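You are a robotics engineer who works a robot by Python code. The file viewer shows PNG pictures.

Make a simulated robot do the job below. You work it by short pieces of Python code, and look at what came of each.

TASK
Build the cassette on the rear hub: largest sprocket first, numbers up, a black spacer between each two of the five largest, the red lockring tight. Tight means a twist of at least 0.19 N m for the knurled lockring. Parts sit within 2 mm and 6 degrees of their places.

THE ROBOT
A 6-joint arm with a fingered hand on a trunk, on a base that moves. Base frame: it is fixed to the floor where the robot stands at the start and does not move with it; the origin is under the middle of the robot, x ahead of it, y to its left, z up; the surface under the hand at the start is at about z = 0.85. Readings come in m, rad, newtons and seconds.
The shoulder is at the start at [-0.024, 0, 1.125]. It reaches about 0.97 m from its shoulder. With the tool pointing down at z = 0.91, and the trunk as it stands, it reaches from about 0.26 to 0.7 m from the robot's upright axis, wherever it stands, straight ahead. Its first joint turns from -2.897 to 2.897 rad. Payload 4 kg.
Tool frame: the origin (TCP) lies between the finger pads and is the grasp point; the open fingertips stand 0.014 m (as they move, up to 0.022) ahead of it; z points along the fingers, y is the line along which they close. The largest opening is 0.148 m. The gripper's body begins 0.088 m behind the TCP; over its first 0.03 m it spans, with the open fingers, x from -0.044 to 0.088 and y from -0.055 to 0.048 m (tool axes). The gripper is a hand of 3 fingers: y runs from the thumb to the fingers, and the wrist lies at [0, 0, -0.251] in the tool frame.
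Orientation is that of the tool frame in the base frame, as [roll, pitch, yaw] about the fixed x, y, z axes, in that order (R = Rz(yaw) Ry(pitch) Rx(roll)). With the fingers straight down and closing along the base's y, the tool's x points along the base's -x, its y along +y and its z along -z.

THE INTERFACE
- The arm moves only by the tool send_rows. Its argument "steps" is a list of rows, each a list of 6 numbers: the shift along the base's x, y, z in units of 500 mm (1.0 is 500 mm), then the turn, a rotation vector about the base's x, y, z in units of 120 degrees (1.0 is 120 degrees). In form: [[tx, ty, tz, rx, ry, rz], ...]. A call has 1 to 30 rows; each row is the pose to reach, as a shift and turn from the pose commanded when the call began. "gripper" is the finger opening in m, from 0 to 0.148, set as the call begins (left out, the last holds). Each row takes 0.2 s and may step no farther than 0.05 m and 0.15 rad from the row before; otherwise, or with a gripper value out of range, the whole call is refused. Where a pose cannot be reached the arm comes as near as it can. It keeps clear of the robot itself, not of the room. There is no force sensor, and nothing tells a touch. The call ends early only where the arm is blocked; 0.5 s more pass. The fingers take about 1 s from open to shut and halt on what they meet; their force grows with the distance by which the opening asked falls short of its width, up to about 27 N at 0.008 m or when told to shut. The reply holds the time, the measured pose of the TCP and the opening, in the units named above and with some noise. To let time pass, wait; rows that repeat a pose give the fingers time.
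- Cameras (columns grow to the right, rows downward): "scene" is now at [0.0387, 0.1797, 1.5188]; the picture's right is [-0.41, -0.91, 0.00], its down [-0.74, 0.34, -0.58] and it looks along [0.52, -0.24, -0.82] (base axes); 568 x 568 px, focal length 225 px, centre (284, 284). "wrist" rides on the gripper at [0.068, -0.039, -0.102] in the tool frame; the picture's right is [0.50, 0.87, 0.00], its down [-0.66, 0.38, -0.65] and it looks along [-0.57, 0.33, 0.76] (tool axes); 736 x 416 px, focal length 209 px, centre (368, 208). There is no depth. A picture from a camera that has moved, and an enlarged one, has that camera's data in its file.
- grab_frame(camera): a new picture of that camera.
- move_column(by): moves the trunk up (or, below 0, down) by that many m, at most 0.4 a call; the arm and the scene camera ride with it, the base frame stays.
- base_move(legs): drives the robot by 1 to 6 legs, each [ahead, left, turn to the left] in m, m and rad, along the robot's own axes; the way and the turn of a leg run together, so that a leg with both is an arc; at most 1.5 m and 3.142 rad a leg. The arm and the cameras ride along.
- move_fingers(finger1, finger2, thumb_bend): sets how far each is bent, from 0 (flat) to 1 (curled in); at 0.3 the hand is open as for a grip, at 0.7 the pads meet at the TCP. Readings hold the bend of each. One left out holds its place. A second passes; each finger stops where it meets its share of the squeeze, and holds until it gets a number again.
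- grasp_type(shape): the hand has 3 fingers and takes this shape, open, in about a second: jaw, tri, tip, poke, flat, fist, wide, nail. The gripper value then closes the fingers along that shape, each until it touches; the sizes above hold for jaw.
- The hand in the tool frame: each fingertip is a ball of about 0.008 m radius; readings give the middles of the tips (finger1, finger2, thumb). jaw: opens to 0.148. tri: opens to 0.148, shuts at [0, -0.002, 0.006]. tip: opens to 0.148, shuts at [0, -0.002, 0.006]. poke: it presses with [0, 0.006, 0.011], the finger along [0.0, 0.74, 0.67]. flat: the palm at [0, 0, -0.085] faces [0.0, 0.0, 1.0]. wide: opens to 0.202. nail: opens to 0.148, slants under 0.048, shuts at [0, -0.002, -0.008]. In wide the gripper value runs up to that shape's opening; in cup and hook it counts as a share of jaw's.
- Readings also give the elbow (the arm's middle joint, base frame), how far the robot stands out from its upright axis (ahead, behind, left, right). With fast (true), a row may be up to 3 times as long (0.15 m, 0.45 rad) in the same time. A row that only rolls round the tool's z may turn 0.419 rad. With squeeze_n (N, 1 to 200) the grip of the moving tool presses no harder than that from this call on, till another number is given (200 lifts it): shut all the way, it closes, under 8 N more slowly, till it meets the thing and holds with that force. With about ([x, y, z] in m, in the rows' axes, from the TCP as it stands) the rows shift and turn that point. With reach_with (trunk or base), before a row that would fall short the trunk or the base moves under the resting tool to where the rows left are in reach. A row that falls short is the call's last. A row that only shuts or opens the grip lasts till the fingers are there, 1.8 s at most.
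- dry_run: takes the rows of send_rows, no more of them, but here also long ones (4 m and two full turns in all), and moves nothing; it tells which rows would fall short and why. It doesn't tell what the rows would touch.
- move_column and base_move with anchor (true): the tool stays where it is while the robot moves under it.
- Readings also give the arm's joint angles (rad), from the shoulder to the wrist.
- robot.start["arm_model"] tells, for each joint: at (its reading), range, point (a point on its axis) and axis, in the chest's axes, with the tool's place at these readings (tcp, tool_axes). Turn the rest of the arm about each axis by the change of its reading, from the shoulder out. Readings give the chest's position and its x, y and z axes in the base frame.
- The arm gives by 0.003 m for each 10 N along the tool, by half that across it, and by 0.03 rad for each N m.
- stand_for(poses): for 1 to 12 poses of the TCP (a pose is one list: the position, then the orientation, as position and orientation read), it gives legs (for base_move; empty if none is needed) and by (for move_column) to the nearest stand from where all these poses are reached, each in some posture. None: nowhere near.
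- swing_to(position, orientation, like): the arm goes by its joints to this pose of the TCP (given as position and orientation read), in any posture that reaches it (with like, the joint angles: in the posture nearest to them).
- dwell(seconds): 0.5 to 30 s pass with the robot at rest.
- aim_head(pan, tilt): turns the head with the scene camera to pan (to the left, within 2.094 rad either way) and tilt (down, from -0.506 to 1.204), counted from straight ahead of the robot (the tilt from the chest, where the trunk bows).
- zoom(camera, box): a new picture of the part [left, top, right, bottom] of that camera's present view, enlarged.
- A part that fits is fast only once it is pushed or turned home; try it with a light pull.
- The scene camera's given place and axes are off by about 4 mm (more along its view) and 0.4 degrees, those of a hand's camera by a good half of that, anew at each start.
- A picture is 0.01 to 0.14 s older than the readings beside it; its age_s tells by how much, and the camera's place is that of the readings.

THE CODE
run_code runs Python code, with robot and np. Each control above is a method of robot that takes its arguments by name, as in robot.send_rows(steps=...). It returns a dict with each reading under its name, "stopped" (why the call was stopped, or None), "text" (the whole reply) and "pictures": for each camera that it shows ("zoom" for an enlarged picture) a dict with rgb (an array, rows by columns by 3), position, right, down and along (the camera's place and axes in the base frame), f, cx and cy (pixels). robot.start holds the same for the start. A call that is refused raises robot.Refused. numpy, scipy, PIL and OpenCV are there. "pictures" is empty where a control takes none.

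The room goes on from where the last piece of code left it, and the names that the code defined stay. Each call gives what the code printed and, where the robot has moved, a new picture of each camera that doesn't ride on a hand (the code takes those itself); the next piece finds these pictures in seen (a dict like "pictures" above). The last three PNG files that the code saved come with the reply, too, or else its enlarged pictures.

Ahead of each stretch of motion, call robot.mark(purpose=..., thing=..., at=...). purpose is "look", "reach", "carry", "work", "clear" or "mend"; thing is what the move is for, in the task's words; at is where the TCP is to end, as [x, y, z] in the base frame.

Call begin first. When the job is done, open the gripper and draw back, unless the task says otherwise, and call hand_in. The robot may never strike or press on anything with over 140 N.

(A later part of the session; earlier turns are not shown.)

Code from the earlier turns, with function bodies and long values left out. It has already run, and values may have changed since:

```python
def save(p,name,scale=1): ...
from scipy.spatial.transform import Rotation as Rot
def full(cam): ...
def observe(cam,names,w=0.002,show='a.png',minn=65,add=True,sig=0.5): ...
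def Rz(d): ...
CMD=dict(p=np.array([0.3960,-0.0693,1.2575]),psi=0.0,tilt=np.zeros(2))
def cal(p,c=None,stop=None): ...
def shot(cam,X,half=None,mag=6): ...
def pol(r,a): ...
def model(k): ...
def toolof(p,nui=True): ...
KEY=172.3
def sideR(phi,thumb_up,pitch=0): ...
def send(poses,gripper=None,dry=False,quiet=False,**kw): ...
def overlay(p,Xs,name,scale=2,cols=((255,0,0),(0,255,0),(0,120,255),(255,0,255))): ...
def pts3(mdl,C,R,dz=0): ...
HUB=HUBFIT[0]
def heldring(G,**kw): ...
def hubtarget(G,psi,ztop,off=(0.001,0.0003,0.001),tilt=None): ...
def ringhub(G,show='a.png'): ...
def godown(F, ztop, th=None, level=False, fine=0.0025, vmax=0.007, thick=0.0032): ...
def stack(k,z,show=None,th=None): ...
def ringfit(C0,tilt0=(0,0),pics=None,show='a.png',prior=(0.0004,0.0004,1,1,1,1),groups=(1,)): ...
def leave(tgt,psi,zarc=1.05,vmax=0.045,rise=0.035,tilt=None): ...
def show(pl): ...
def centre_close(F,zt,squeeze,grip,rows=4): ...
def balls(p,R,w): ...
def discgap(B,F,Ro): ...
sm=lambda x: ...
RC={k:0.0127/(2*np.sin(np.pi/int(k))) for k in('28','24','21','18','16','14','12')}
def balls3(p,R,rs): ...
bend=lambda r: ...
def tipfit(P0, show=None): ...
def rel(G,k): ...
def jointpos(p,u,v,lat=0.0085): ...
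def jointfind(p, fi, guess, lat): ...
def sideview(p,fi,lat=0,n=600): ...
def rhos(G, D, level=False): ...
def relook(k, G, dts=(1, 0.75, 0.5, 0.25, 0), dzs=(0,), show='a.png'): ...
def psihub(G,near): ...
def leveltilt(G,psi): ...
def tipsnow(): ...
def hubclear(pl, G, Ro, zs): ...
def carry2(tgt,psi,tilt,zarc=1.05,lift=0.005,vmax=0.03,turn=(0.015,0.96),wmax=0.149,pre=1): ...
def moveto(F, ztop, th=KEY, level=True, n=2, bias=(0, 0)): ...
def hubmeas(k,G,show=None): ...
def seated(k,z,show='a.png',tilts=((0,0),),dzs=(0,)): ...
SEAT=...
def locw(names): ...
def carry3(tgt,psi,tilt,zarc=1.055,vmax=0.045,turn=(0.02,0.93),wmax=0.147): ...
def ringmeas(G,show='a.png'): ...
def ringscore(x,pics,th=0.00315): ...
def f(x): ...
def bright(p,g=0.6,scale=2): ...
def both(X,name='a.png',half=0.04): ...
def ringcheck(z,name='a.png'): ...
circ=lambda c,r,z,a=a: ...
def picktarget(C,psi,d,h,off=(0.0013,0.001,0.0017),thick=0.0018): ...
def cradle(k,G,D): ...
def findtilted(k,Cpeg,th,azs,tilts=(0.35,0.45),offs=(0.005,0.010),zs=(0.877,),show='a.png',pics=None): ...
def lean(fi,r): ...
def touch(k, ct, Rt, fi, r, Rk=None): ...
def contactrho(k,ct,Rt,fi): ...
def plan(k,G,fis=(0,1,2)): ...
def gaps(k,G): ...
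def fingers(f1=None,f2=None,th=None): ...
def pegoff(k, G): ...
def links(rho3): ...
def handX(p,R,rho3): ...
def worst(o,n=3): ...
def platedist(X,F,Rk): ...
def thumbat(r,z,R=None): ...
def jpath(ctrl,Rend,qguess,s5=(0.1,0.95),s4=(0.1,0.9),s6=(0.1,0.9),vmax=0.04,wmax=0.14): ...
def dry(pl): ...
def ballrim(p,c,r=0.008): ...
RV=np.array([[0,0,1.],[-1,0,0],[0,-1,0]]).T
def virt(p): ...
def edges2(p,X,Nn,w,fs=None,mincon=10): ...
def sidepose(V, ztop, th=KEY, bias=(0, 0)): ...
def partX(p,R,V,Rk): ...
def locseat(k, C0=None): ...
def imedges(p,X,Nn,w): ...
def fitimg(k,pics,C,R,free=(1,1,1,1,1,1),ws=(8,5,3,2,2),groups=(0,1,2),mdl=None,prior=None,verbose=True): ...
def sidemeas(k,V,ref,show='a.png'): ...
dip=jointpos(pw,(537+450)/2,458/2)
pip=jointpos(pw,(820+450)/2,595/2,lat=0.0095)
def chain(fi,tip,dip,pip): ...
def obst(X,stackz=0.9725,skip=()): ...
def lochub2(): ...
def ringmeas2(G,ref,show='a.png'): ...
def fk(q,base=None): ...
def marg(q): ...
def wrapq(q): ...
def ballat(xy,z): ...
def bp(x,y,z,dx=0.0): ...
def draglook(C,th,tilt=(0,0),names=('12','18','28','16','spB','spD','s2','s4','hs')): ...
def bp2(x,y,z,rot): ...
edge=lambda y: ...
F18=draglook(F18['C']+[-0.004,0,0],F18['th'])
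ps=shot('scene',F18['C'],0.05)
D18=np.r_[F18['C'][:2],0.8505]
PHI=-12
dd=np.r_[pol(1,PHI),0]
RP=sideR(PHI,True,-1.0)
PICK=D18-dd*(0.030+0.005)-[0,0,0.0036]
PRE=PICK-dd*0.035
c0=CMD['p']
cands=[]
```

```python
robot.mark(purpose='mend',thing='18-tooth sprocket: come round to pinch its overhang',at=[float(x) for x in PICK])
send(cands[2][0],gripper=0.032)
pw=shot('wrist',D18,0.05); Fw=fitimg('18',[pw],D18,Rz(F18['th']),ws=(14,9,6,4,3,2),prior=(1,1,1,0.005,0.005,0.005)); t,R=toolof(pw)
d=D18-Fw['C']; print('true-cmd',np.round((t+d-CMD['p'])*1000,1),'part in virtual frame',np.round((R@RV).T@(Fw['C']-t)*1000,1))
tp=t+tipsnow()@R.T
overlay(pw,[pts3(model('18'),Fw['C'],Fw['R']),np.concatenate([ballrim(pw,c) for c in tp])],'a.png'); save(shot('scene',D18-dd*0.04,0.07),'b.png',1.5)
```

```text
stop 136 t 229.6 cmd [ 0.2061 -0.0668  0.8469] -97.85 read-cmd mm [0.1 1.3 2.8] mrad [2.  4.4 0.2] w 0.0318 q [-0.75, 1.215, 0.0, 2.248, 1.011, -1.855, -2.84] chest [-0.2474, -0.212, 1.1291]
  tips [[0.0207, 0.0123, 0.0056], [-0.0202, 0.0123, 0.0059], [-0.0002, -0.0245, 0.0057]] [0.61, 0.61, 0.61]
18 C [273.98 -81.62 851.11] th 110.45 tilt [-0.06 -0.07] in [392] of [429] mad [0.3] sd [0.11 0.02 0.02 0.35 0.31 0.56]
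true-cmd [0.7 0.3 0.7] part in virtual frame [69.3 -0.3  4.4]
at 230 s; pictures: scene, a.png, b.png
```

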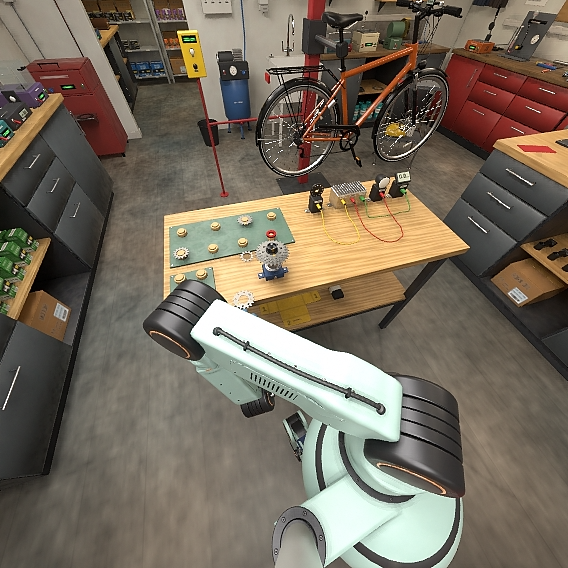

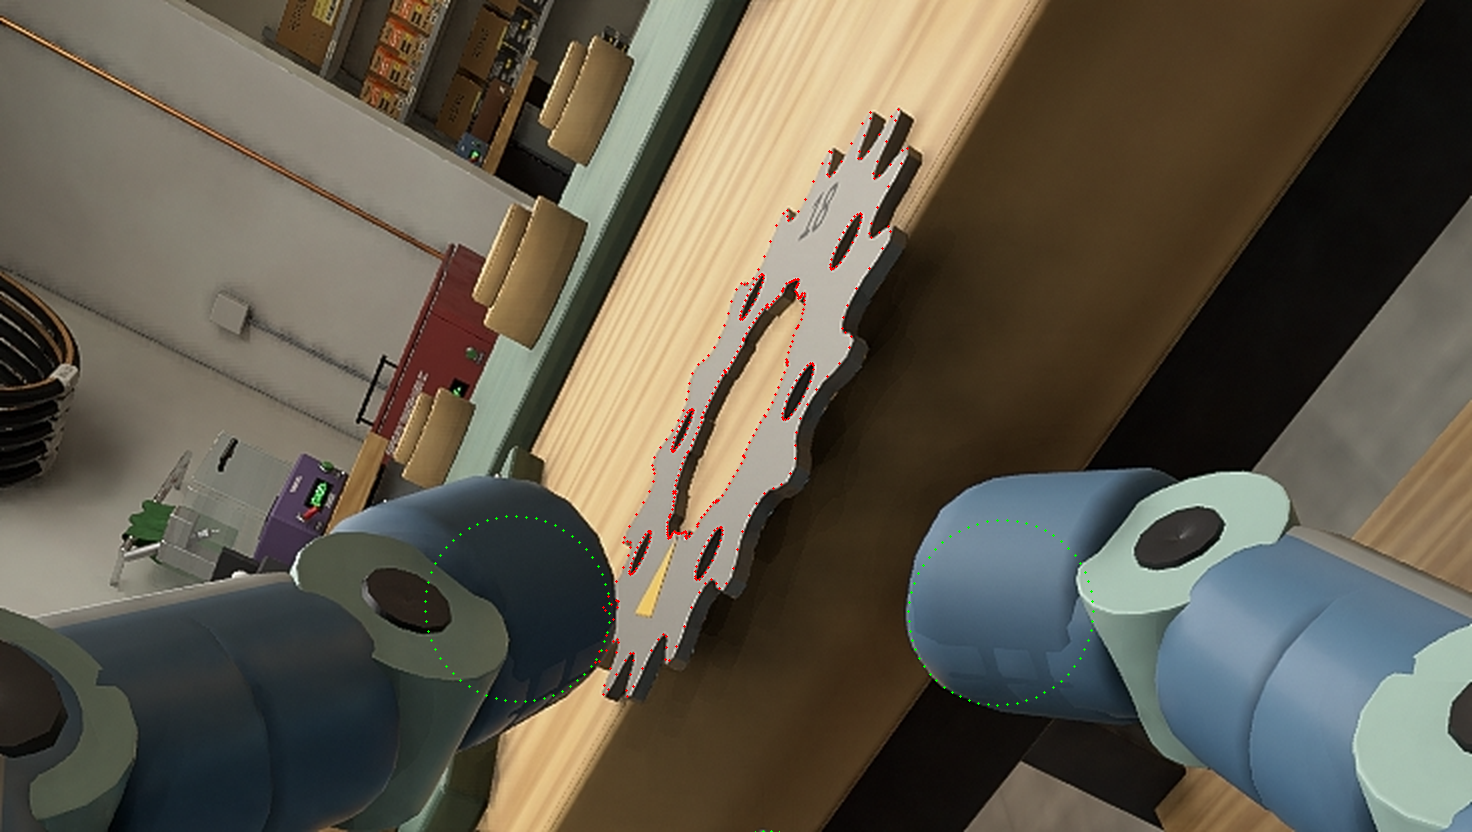

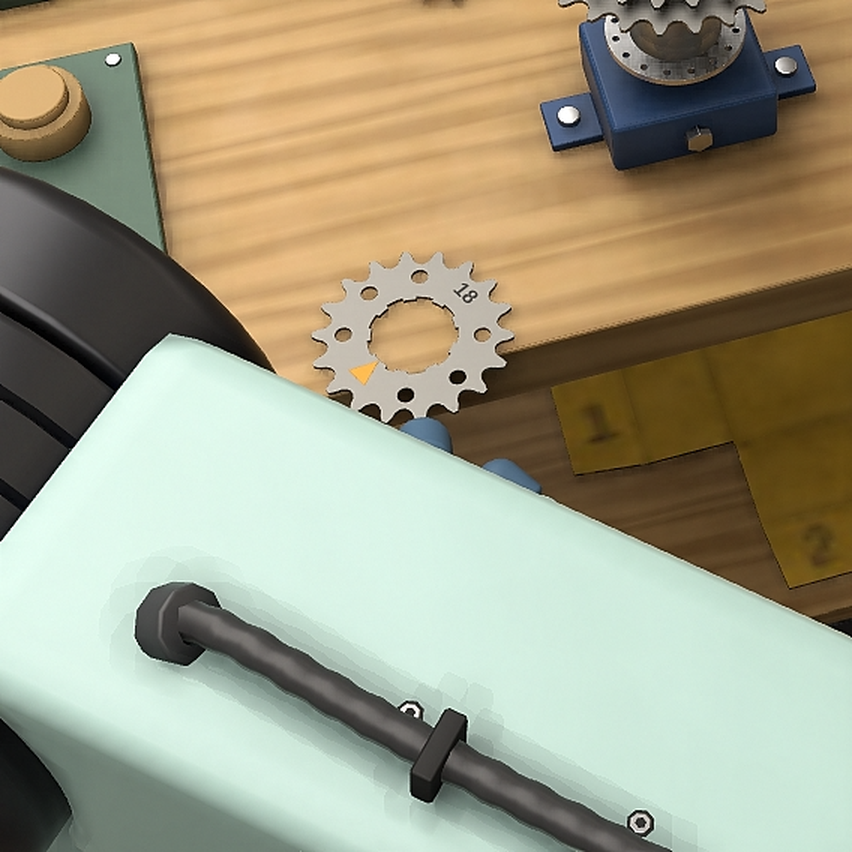

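```python
p0=CMD['p'].copy(); zt=CMD['R'][:,2]
send([(p0+zt*s,CMD['R']) for s in (0.006,0.018,0.029,0.0343)])
pw=shot('wrist',D18,0.05); Fw=fitimg('18',[pw],D18,Rz(F18['th']),ws=(14,9,6,4,3,2),prior=(1,1,1,0.005,0.005,0.005)); t,R=toolof(pw)
v=(R@RV).T@(Fw['C']-t); print('part in virtual frame',np.round(v*1000,1))
dl=R@RV@np.array([v[0]-0.0345,v[1],v[2]-0.0042]); print('shift',np.round(dl*1000,1)); assert np.linalg.norm(dl)<0.004
send([(CMD['p']+dl*0.7,CMD['R'])]*5,gripper=0.0,squeeze_n=7)
pw=shot('wrist',D18,0.045); pv=virt(pw); t,R=toolof(pw)
V18=fitimg('18',[pv],np.array([0.0345,0,0.0042]),(R@RV).T@Fw['R'],ws=(12,8,5,3,2))
overlay(pv,[pts3(model('18'),V18['C'],V18['R'])],'a.png')
```

```text
stop 137 t 230.8 cmd [ 0.2396 -0.074   0.8463] -97.85 read-cmd mm [2.9 1.  0.1] mrad [4.1 5.  1.2] w 0.0318 q [-0.66, 1.196, 0.0, 2.197, 0.902, -1.836, -2.913] chest [-0.2473, -0.2122, 1.1291]
  tips [[0.0207, 0.0123, 0.0056], [-0.0202, 0.0123, 0.0059], [-0.0002, -0.0245, 0.0057]] [0.61, 0.62, 0.61]
18 C [275.07 -82.31 850.58] th 110.43 tilt [ 0.01 -0.01] in [403] of [436] mad [0.29] sd [0.08 0.02 0.02 0.33 0.32 0.53]
part in virtual frame [33.8 -0.5  5.9]
shift [-0.7 -0.4  1.7]
stop 138 t 232.2 cmd [ 0.2391 -0.0742  0.8475] -97.85 read-cmd mm [ 2.   0.7 -0.2] mrad [4.1 5.  1.2] w 0.0013 q [-0.66, 1.19, 0.0, 2.203, 0.902, -1.836, -2.915] chest [-0.2474, -0.2121, 1.1291]
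  tips [[0.0065, 0.0035, 0.0063], [-0.0062, 0.0043, 0.0064], [0.0002, -0.0115, 0.0057]] [0.7, 0.7, 0.69]
18 C [34.17 -1.21  4.54] th 123.1 tilt [-0.11 -0.88] in [271] of [304] mad [0.31] sd [0.1  0.04 0.02 0.43 0.34 0.59]
at 232 s; pictures: scene, a.png
```

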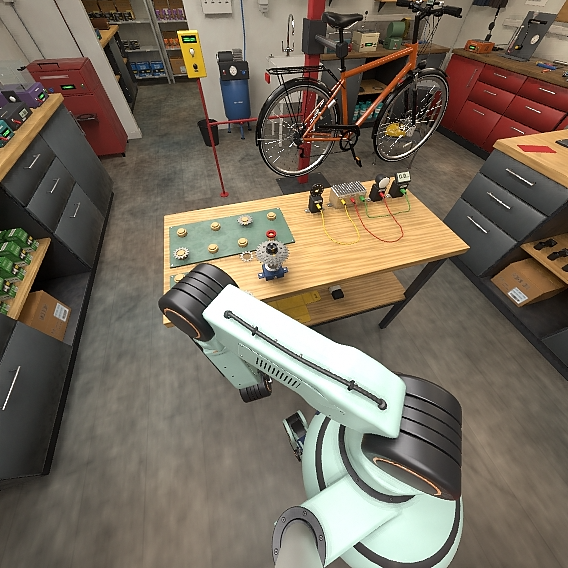

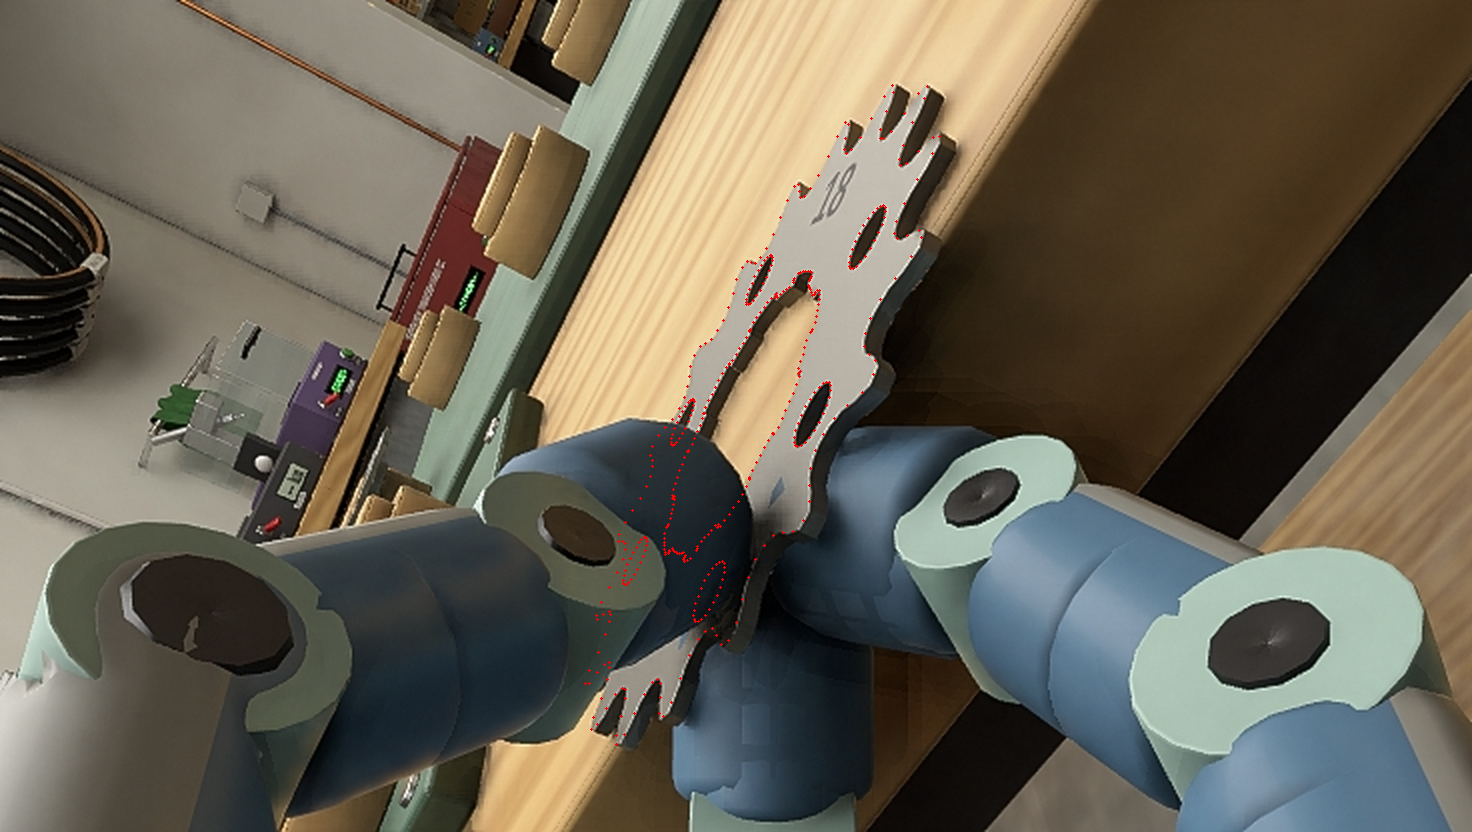

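```python
p0=CMD['p'].copy()
robot.mark(purpose='carry',thing='18-tooth sprocket onto the hub',at=[0.317,-0.2465,0.992])
send([(p0+[0,0,dz],CMD['R']) for dz in (0.001,0.005,0.014,0.02)],gripper=0.0,squeeze_n=22)
t,R=toolof(cal(dict(full('wrist'),cam='wrist'))); pw=shot('wrist',t+R@RV@V18['C'],0.045); pv=virt(pw)
V18=fitimg('18',[pv],V18['C'],V18['R'],ws=(12,8,5,3,2))
overlay(pv,[pts3(model('18'),V18['C'],V18['R'])],'a.png')
def tiltpose(V,ztop,dip,th=KEY,bias=(0,0)):
    # as sidepose, with the part's far side (away from the hand) lower by dip degrees
    Rv=Rz(th)@V['R'].T; ax=np.cross([0,0,1.],Rv[:,0]); ax/=np.linalg.norm(ax); Rd=Rot.from_rotvec(ax*np.radians(dip)).as_matrix(); Rv=Rd@Rv
    return np.r_[HUB+np.array(bias),ztop]-Rv@V['C'],Rv@RV.T,Rd@Rz(th)
def room(p,R):
    out=[]
    for fi in (0,1):
        H=chain(fi,(6.0,4.5),dip,pip); X=np.c_[p+H[:,:3]@R.T,H[:,3]]; r=np.linalg.norm(X[:,:2]-HUB,axis=1)
        out.append([round(float(np.where(r-RC[k]<X[:,3],X[:,2]-S['C'][2]-np.sqrt(np.maximum(X[:,3]**2-np.maximum(r-RC[k],0)**2,0)),1).min())*1000,1) for k,S in SEAT.items()])
    return out
for dp in (0,3,5,7):
    p,R,Rp=tiltpose(V18,0.995,dp); print(dp,'room below underside-at-rim',room(p,R),'near edge up',round(17.5*np.sin(np.radians(dp)),1))
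```

```text
stop 139 t 233.4 cmd [ 0.2391 -0.0742  0.8675] -97.85 read-cmd mm [ 2.4 -0.2 -0.2] mrad [4.5 7.  2.2] w 0.0022 q [-0.665, 1.134, 0.0, 2.246, 0.904, -1.827, -2.923] chest [-0.2474, -0.2121, 1.1291]
  tips [[0.0036, 0.0028, 0.0034], [-0.0031, 0.0034, 0.0038], [0.0003, -0.0094, 0.0053]] [0.72, 0.72, 0.69]
18 C [32.72 -1.18  2.73] th 122.82 tilt [-0.36  1.46] in [256] of [286] mad [0.34] sd [0.11 0.04 0.03 0.47 0.36 0.62]
0 room below underside-at-rim [[5.3, 2.6, -0.8], [6.0, 3.1, 0.0]] near edge up 0.0
3 room below underside-at-rim [[8.4, 5.1, 1.8], [8.9, 5.6, 2.5]] near edge up 0.9
5 room below underside-at-rim [[10.4, 6.8, 3.5], [10.8, 7.3, 4.1]] near edge up 1.5
7 room below underside-at-rim [[12.2, 8.5, 5.0], [12.7, 9.0, 5.7]] near edge up 2.1
at 233 s; pictures: scene, a.png
```

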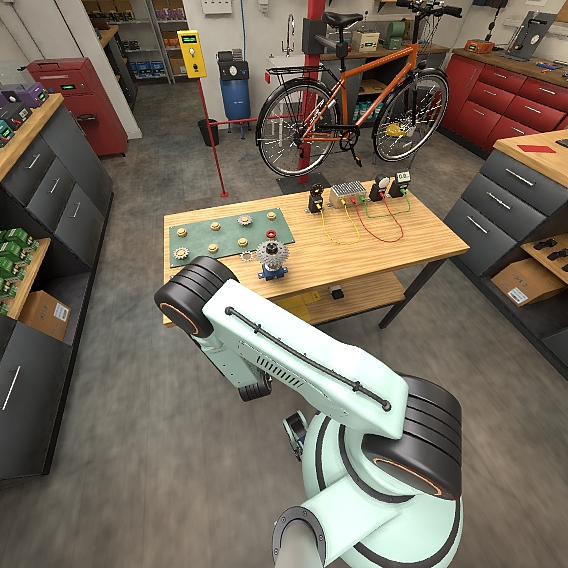

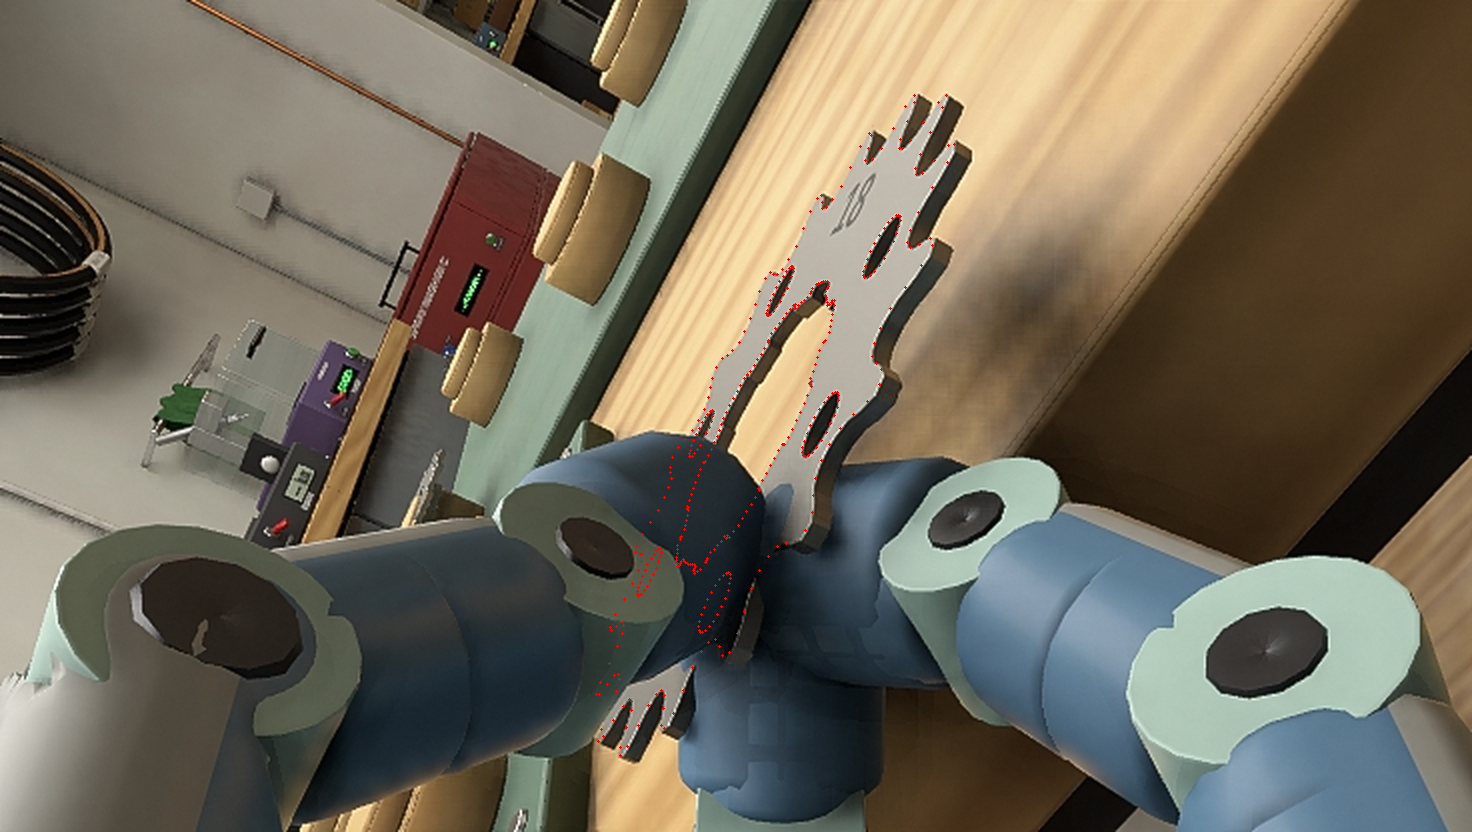

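```python
Pe,Re,Rp18=tiltpose(V18,1.014,5); print(Pe,Re[:,2]); c0=CMD['p']; cands=[]
for ctrl,s4 in (([c0+[0.005,0,0.04],[0.30,-0.085,0.99],[0.345,-0.14,1.055],[0.335,-0.22,1.06],Pe+[0,0,0.03],Pe],(0.15,0.9)),
                ([c0+[0.005,0,0.04],[0.31,-0.08,0.98],[0.36,-0.14,1.05],[0.345,-0.22,1.06],Pe+[0,0,0.03],Pe],(0.25,0.9))):
    pl,Ps,Rs,QS=jpath(ctrl,Re,[0.55,0.86,0,2.0,-1.4,-1.6,-2.8],vmax=0.035,wmax=0.13,s5=(0.1,0.9),s4=s4,s6=(0.1,0.9)); r=dry(pl); cands.append((pl,r))
    print(len(pl),'max elbow',QS[:,3].max().round(2),r[:100])
    for i in range(0,201,20): print('  ',np.round(Ps[i],3),np.round(Rs[i][:,2],2),np.round(QS[i],2),worst(obst(handX(Ps[i],Rs[i],[.007,.007,.009]),skip=('plate',)),1)[0],worst(obst(partX(Ps[i],Rs[i],V18,0.0396),skip=('plate',)),1)[0])
```

```text
[ 0.3172 -0.2448  1.0133] [ 0.6486  0.7586 -0.0618]
16 max elbow 2.43 every row is in reach
   [ 0.239 -0.074  0.867] [ 0.98 -0.21 -0.02] [-0.67  1.14  0.    2.25  0.91 -1.84 -2.92] ('hub', 98.1) ('hub', 54.9)
   [ 0.254 -0.077  0.915] [ 0.97 -0.23  0.03] [-0.65  1.03  0.    2.28  0.91 -1.84 -2.92] ('hub', 86.7) ('hub', 45.6)
   [ 0.28  -0.085  0.96 ] [ 0.97 -0.22  0.06] [-0.59  0.9   0.    2.31  0.82 -1.81 -2.91] ('hub', 65.5) ('hub', 30.5)
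   [ 0.306 -0.099  0.998] [ 0.99 -0.11  0.06] [-0.45  0.78  0.    2.38  0.56 -1.77 -2.9 ] ('hub', 42.8) ('hub', 34.9)
   [ 0.325 -0.119  1.026] [1.   0.04 0.07] [-0.27  0.68  0.    2.42  0.23 -1.73 -2.89] ('hub', 31.9) ('hub', 50.0)
   [ 0.336 -0.144  1.045] [0.98 0.2  0.08] [-0.06  0.62  0.    2.43 -0.15 -1.68 -2.88] ('hub', 30.0) ('hub', 54.0)
   [ 0.339 -0.172  1.055] [0.93 0.37 0.08] [ 0.15  0.6   0.    2.38 -0.53 -1.63 -2.87] ('hub', 18.0) ('hub', 52.7)
   [ 0.336 -0.2    1.056] [0.84 0.53 0.07] [ 0.33  0.61  0.    2.27 -0.88 -1.59 -2.86] ('hub', 22.9) ('hub', 52.8)
   [ 0.328 -0.224  1.052] [0.74 0.67 0.02] [ 0.45  0.63  0.    2.15 -1.18 -1.55 -2.85] ('hub', 30.8) ('hub', 51.5)
   [ 0.321 -0.239  1.04 ] [ 0.64  0.77 -0.05] [ 0.51  0.66  0.    2.04 -1.39 -1.52 -2.85] ('hub', 29.5) ('hub', 38.9)
   [ 0.317 -0.245  1.013] [ 0.65  0.76 -0.06] [ 0.52  0.71  0.    2.03 -1.39 -1.52 -2.85] ('hub', 11.1) ('hub', 15.0)
17 max elbow 2.38 every row is in reach
   [ 0.239 -0.074  0.867] [ 0.98 -0.21 -0.02] [-0.67  1.14  0.    2.25  0.91 -1.84 -2.92] ('hub', 98.1) ('hub', 54.9)
   [ 0.256 -0.076  0.914] [ 0.97 -0.23  0.04] [-0.65  1.03  0.    2.27  0.91 -1.84 -2.92] ('hub', 86.3) ('hub', 45.6)
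   [ 0.286 -0.083  0.955] [ 0.95 -0.28  0.09] [-0.61  0.94  0.    2.23  0.91 -1.81 -2.91] ('hub', 65.7) ('hub', 29.8)
   [ 0.316 -0.096  0.991] [ 0.96 -0.27  0.11] [-0.53  0.85  0.    2.24  0.8  -1.77 -2.9 ] ('hub', 42.5) ('hub', 28.7)
   [ 0.337 -0.117  1.019] [ 0.99 -0.12  0.1 ] [-0.38  0.73  0.    2.33  0.49 -1.73 -2.89] ('hub', 27.8) ('hub', 44.2)
   [ 0.349 -0.143  1.04 ] [0.99 0.07 0.09] [-0.16  0.65  0.    2.38  0.09 -1.68 -2.88] ('hub', 24.4) ('hub', 51.5)
   [ 0.351 -0.172  1.051] [0.96 0.27 0.08] [ 0.08  0.61  0.    2.37 -0.35 -1.63 -2.87] ('hub', 11.3) ('hub', 52.1)
   [ 0.346 -0.2    1.055] [0.88 0.47 0.07] [ 0.29  0.62  0.    2.28 -0.78 -1.59 -2.86] ('hub', 19.7) ('hub', 52.1)
   [ 0.334 -0.224  1.052] [0.76 0.65 0.03] [ 0.44  0.63  0.    2.15 -1.14 -1.55 -2.85] ('hub', 30.6) ('hub', 51.2)
   [ 0.323 -0.239  1.04 ] [ 0.64  0.77 -0.05] [ 0.51  0.66  0.    2.03 -1.39 -1.52 -2.85] ('hub', 28.7) ('hub', 38.4)
   [ 0.317 -0.245  1.013] [ 0.65  0.76 -0.06] [ 0.52  0.71  0.    2.03 -1.39 -1.52 -2.85] ('hub', 11.1) ('hub', 15.0)
at 233 s; pictures: scene
```

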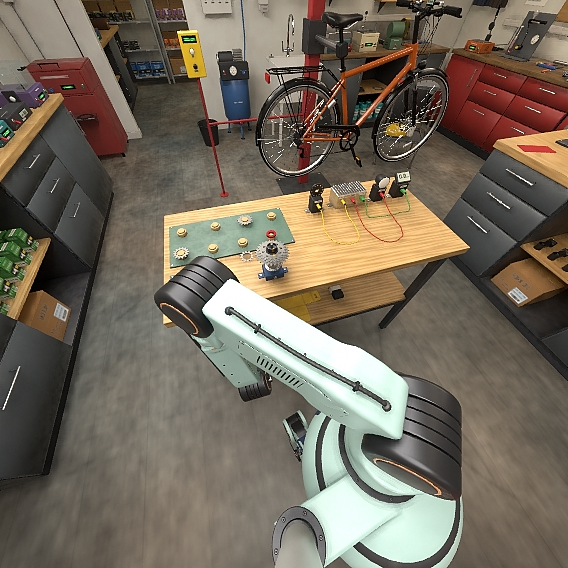

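```python
ctrl=[c0+[0.003,0,0.04],[0.295,-0.08,0.995],[0.34,-0.135,1.065],[0.333,-0.22,1.068],Pe+[0,0,0.03],Pe]
pl,Ps,Rs,QS=jpath(ctrl,Re,[0.55,0.86,0,2.0,-1.4,-1.6,-2.8],vmax=0.033,wmax=0.12,s5=(0.1,0.9),s4=(0.15,0.9),s6=(0.1,0.9)); r=dry(pl); print(len(pl),r,QS[:,3].max())
assert r.startswith('every')
send(pl)
V18,Fw,Fs=sidemeas('18',V18,'21')
print('want tilt',np.round(np.degrees([-Rp18[1,2],Rp18[0,2]]),2))
```

```text
17 every row is in reach 2.449364511446279
stop 140 t 237.2 cmd [ 0.3172 -0.2448  1.0133] -97.85 read-cmd mm [ 0.3 -1.1 -0.3] mrad [-4.5  6.1  1.9] w 0.0018 q [0.524, 0.71, 0.0, 2.028, -1.398, -1.517, -2.838] chest [-0.2474, -0.2121, 1.1291]
  tips [[0.0025, 0.0032, 0.0033], [-0.0031, 0.0034, 0.0038], [0.0003, -0.0094, 0.0053]] [0.72, 0.72, 0.69]
21 C [ 338.49 -220.57  972.92] th 172.24 tilt [-0.08 -0.03] in [165] of [190] mad [0.22] sd [0.02 0.05 0.03 0.6  0.5  0.59]
18 C [32.69 -1.47  2.1 ] th 122.13 tilt [0.13 3.16] in [257] of [301] mad [0.46] sd [0.1  0.04 0.03 0.46 0.34 0.61]
18 C [ 341.61 -221.55 1011.99] th 171.34 tilt [-4.94  4.91] in [349] of [364] mad [0.16] sd [0.02 0.02 0.   1.26 0.94 0.83]
wrist off [ 1.78 -0.97] top 1011.99 key 171.45 tilt [-4.96  5.02] | scene off [ 2.16 -0.9 ] key 171.34 tilt [-4.94  4.91] | true-cmd [ 1.6 -0.7 -1.2]
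want tilt [-3.8   3.25]
at 237 s; pictures: scene, a.png
```

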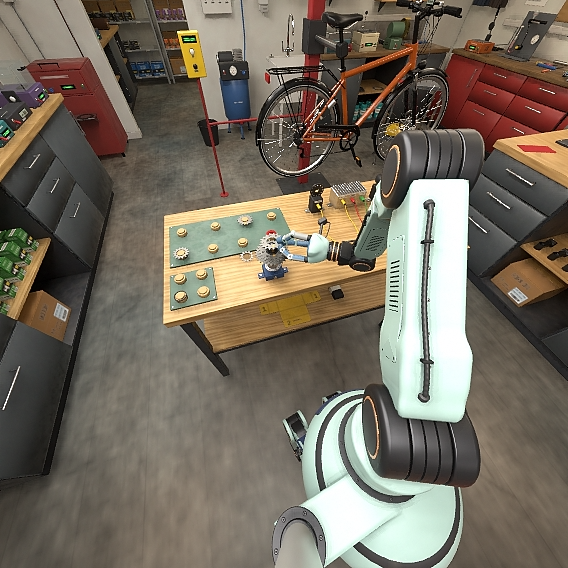

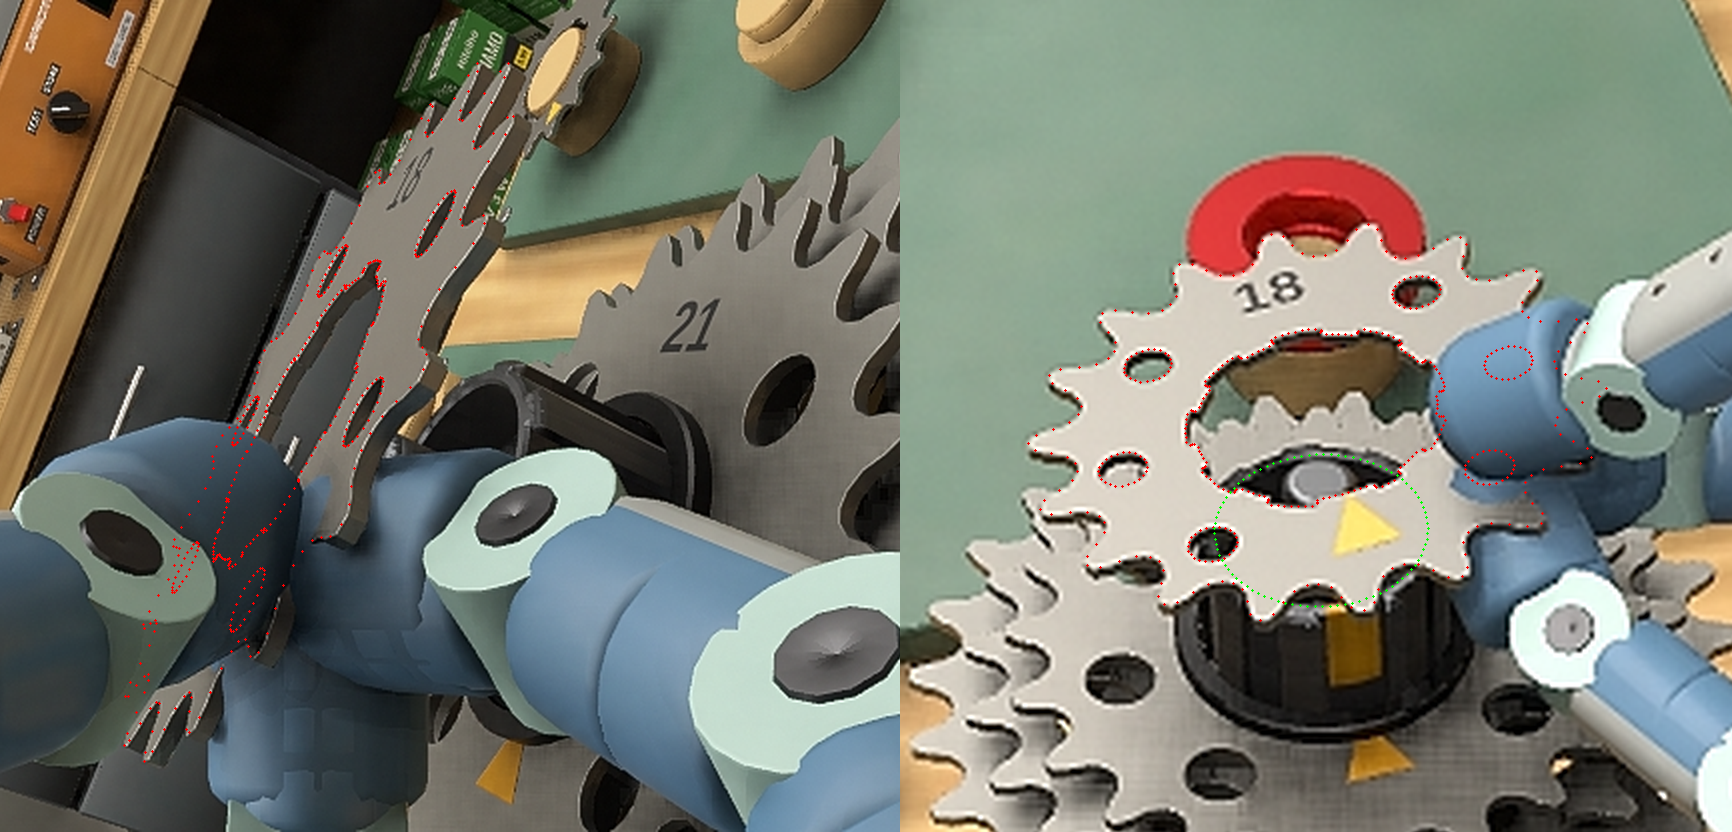

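```python
for dp in (5,6,7):
    p,R,Rp=tiltpose(V18,0.995,dp); print(dp,room(p,R))
def corrto(F,Ct,Rt_):
    dR=Rt_@F['R'].T; return np.array(Ct)+dR@(CMD['p']-F['C']), dR@CMD['R']
_,_,Rp18=tiltpose(V18,0.995,6); nrm=Rp18[:,2]
Fm=dict(C=(Fw['C']+Fs['C'])/2,R=Fs['R'])
p,R=corrto(Fm,np.r_[HUB+0.0015*nrm[:2],0.9985],Rp18); p0=CMD['p'].copy(); print((p-p0)*1000)
send([(np.r_[p[:2],p[2]+(p0[2]-p[2])*f],R) for f in (0.8,0.45,0.15,0.0)])
V18,Fw,Fs=sidemeas('18',V18,'21'); print('want tilt',np.round(np.degrees([-Rp18[1,2],Rp18[0,2]]),2))
```

```text
5 [[9.5, 6.1, 2.8], [9.6, 6.3, 3.2]]
6 [[10.5, 7.0, 3.6], [10.5, 7.2, 4.0]]
7 [[11.5, 7.8, 4.4], [11.5, 8.0, 4.8]]
[ -1.568    0.7212 -14.0783]
stop 141 t 238.3 cmd [ 0.3156 -0.2441  0.9992] -97.85 read-cmd mm [1.8 1.  1. ] mrad [ 2.6  6.5 -1.9] w 0.0018 q [0.522, 0.757, 0.0, 2.014, -1.396, -1.541, -2.873] chest [-0.2474, -0.2121, 1.1291]
  tips [[0.0025, 0.0032, 0.0033], [-0.0031, 0.0034, 0.0038], [0.0003, -0.0094, 0.0053]] [0.72, 0.72, 0.69]
21 C [ 339.49 -221.59  973.66] th 172.34 tilt [-0.08  0.05] in [142] of [166] mad [0.2] sd [0.03 0.06 0.04 0.61 0.51 0.59]
18 C [32.84 -1.4   2.08] th 122.13 tilt [0.26 3.14] in [242] of [298] mad [0.48] sd [0.1  0.04 0.03 0.46 0.34 0.65]
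18 C [ 339.91 -219.7   998.9 ] th 171.91 tilt [-4.3   4.03] in [356] of [366] mad [0.14] sd [0.02 0.02 0.   1.29 0.99 0.82]
wrist off [0.22 1.21] top 998.9 key 172.03 tilt [-4.27  4.25] | scene off [0.46 0.95] key 171.91 tilt [-4.3   4.03] | true-cmd [ 1.8  0.4 -0.8]
want tilt [-4.6   3.84]
at 238 s; pictures: scene, a.png
```

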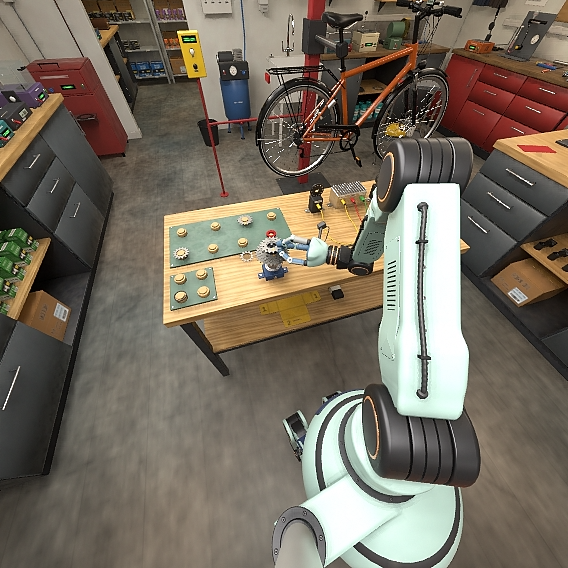

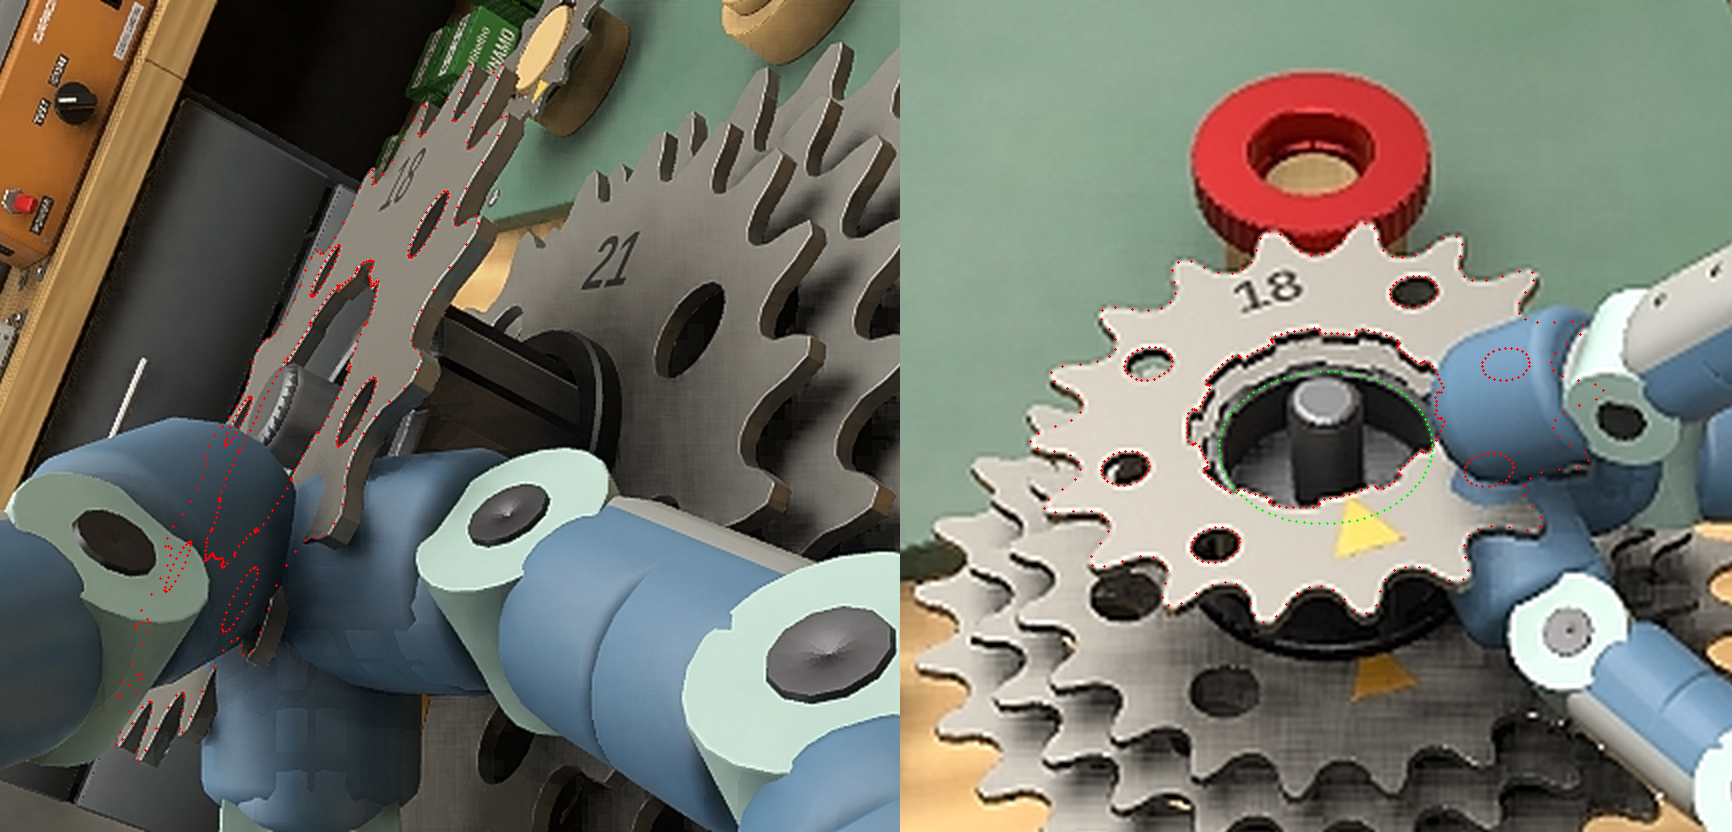

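```python
SEAT['21']['C']=np.array([0.33926,-0.2207,0.9729])
p=CMD['p']+[0.0001,-0.0008,0]; R=Rz(0.25)@CMD['R']; p=p-(Rz(0.25)-np.eye(3))@(Fw['C']-CMD['p'])
send([(p+[0,0,-0.001],R),(p+[0,0,-0.002],R)])
V18,Fw,Fs=sidemeas('18',V18,'21')
```

```text
stop 142 t 239.0 cmd [ 0.3158 -0.245   0.9972] -97.85 read-cmd mm [0.8 1.9 0.4] mrad [ 1.5 10.   0.8] w 0.0018 q [0.522, 0.763, 0.0, 2.004, -1.407, -1.543, -2.869] chest [-0.2474, -0.2121, 1.1291]
  tips [[0.0025, 0.0032, 0.0033], [-0.0031, 0.0034, 0.0038], [0.0003, -0.0094, 0.0053]] [0.72, 0.72, 0.69]
21 C [ 338.01 -220.51  973.77] th 172.43 tilt [0.06 0.1 ] in [142] of [171] mad [0.24] sd [0.03 0.07 0.04 0.62 0.53 0.58]
18 C [32.63 -1.47  2.13] th 122.13 tilt [0.25 3.15] in [240] of [297] mad [0.47] sd [0.09 0.04 0.03 0.5  0.34 0.65]
18 C [ 339.31 -219.73  997.86] th 172.4 tilt [-4.37  4.06] in [355] of [366] mad [0.14] sd [0.02 0.02 0.   1.31 0.98 0.82]
wrist off [-0.27  0.88] top 997.86 key 172.66 tilt [-4.24  4.28] | scene off [-0.14  0.92] key 172.4 tilt [-4.37  4.06] | true-cmd [1.4 0.9 0.1]
at 239 s; pictures: scene, a.png
```

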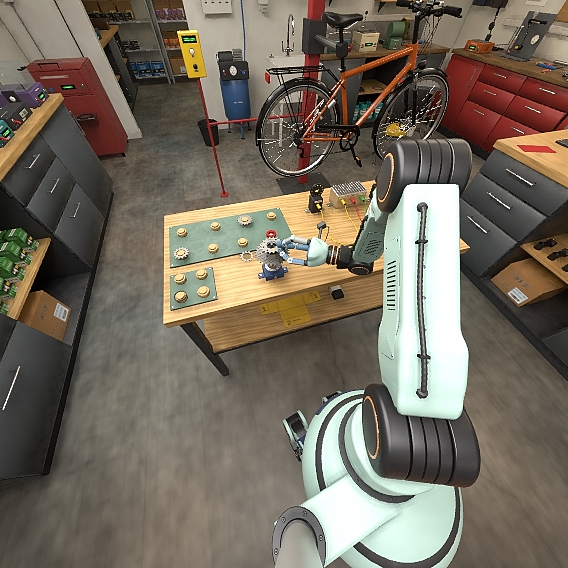

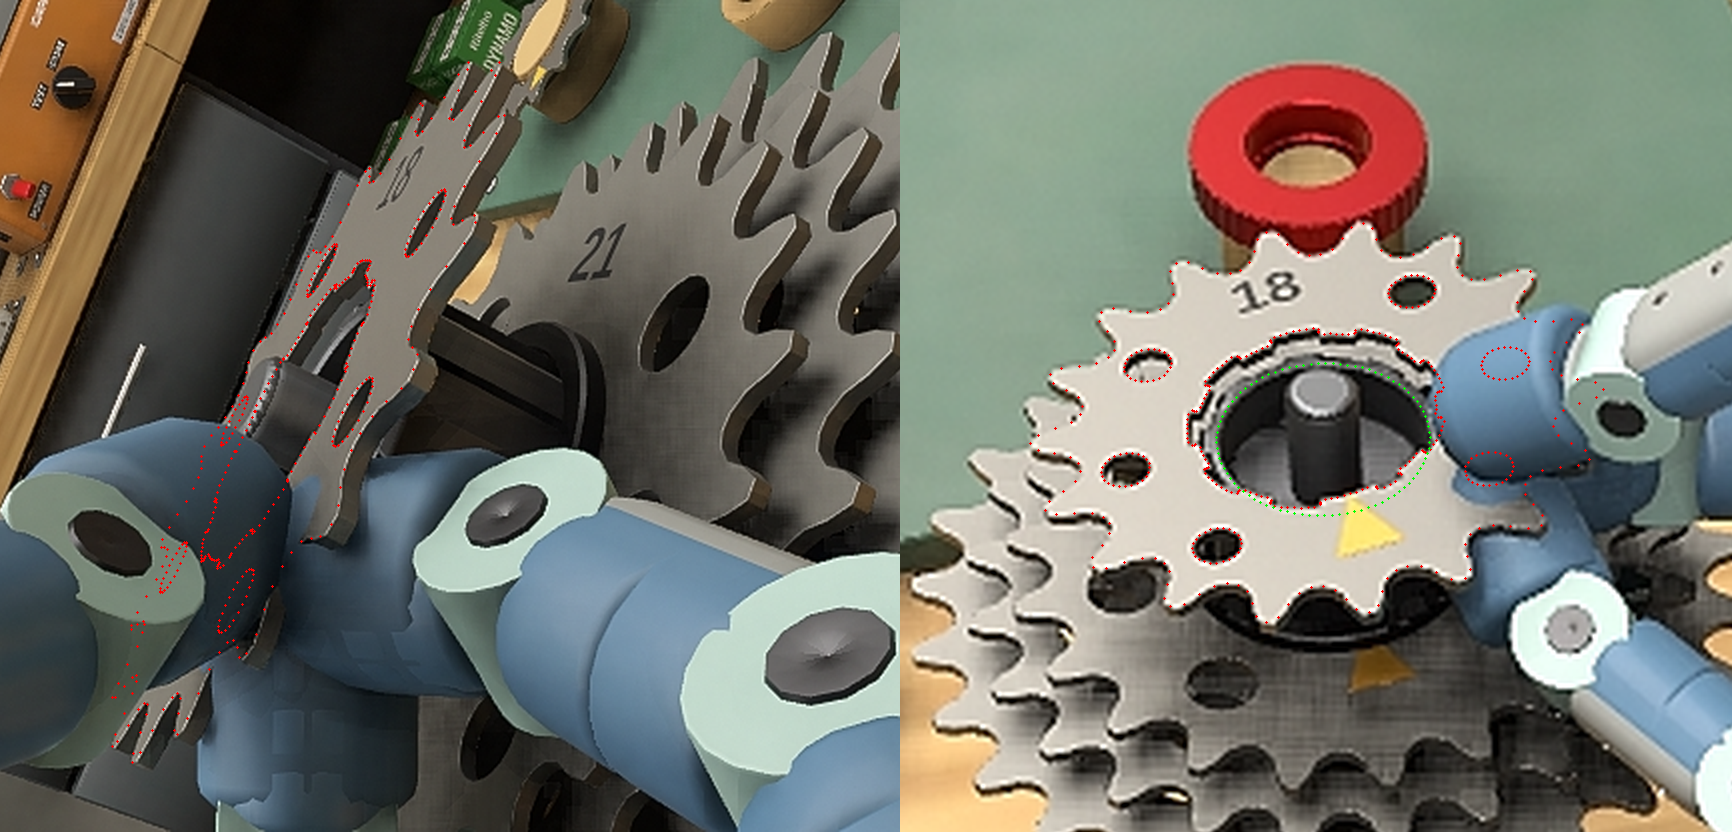

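```python
p=CMD['p']+[0.0002,-0.0007,0]; R=CMD['R']
send([(p+[0,0,dz],R) for dz in(-0.0005,-0.0018,-0.003)])
V18,Fw,Fs=sidemeas('18',V18,'21')
```

```text
stop 143 t 240.0 cmd [ 0.316  -0.2457  0.9942] -97.85 read-cmd mm [1.3 1.1 1.1] mrad [ 1.5 10.   0.8] w 0.0018 q [0.522, 0.771, 0.0, 1.998, -1.405, -1.543, -2.873] chest [-0.2474, -0.2121, 1.1291]
  tips [[0.0025, 0.0032, 0.0033], [-0.0031, 0.0034, 0.0038], [0.0003, -0.0094, 0.0053]] [0.72, 0.72, 0.69]
21 C [ 339.05 -221.42  974.65] th 172.31 tilt [0.12 0.19] in [120] of [169] mad [0.31] sd [0.04 0.08 0.04 0.67 0.58 0.68]
18 C [32.6  -1.43  2.45] th 122.32 tilt [0.08 2.57] in [228] of [292] mad [0.51] sd [0.1  0.04 0.03 0.51 0.36 0.67]
18 C [ 340.29 -220.17  995.03] th 172.63 tilt [-4.05  3.61] in [357] of [365] mad [0.14] sd [0.02 0.02 0.   1.32 0.99 0.8 ]
wrist off [0.61 0.53] top 995.03 key 172.71 tilt [-3.86  3.83] | scene off [0.84 0.47] key 172.63 tilt [-4.05  3.61] | true-cmd [ 2.1  1.3 -0. ]
at 240 s; pictures: scene, a.png
```

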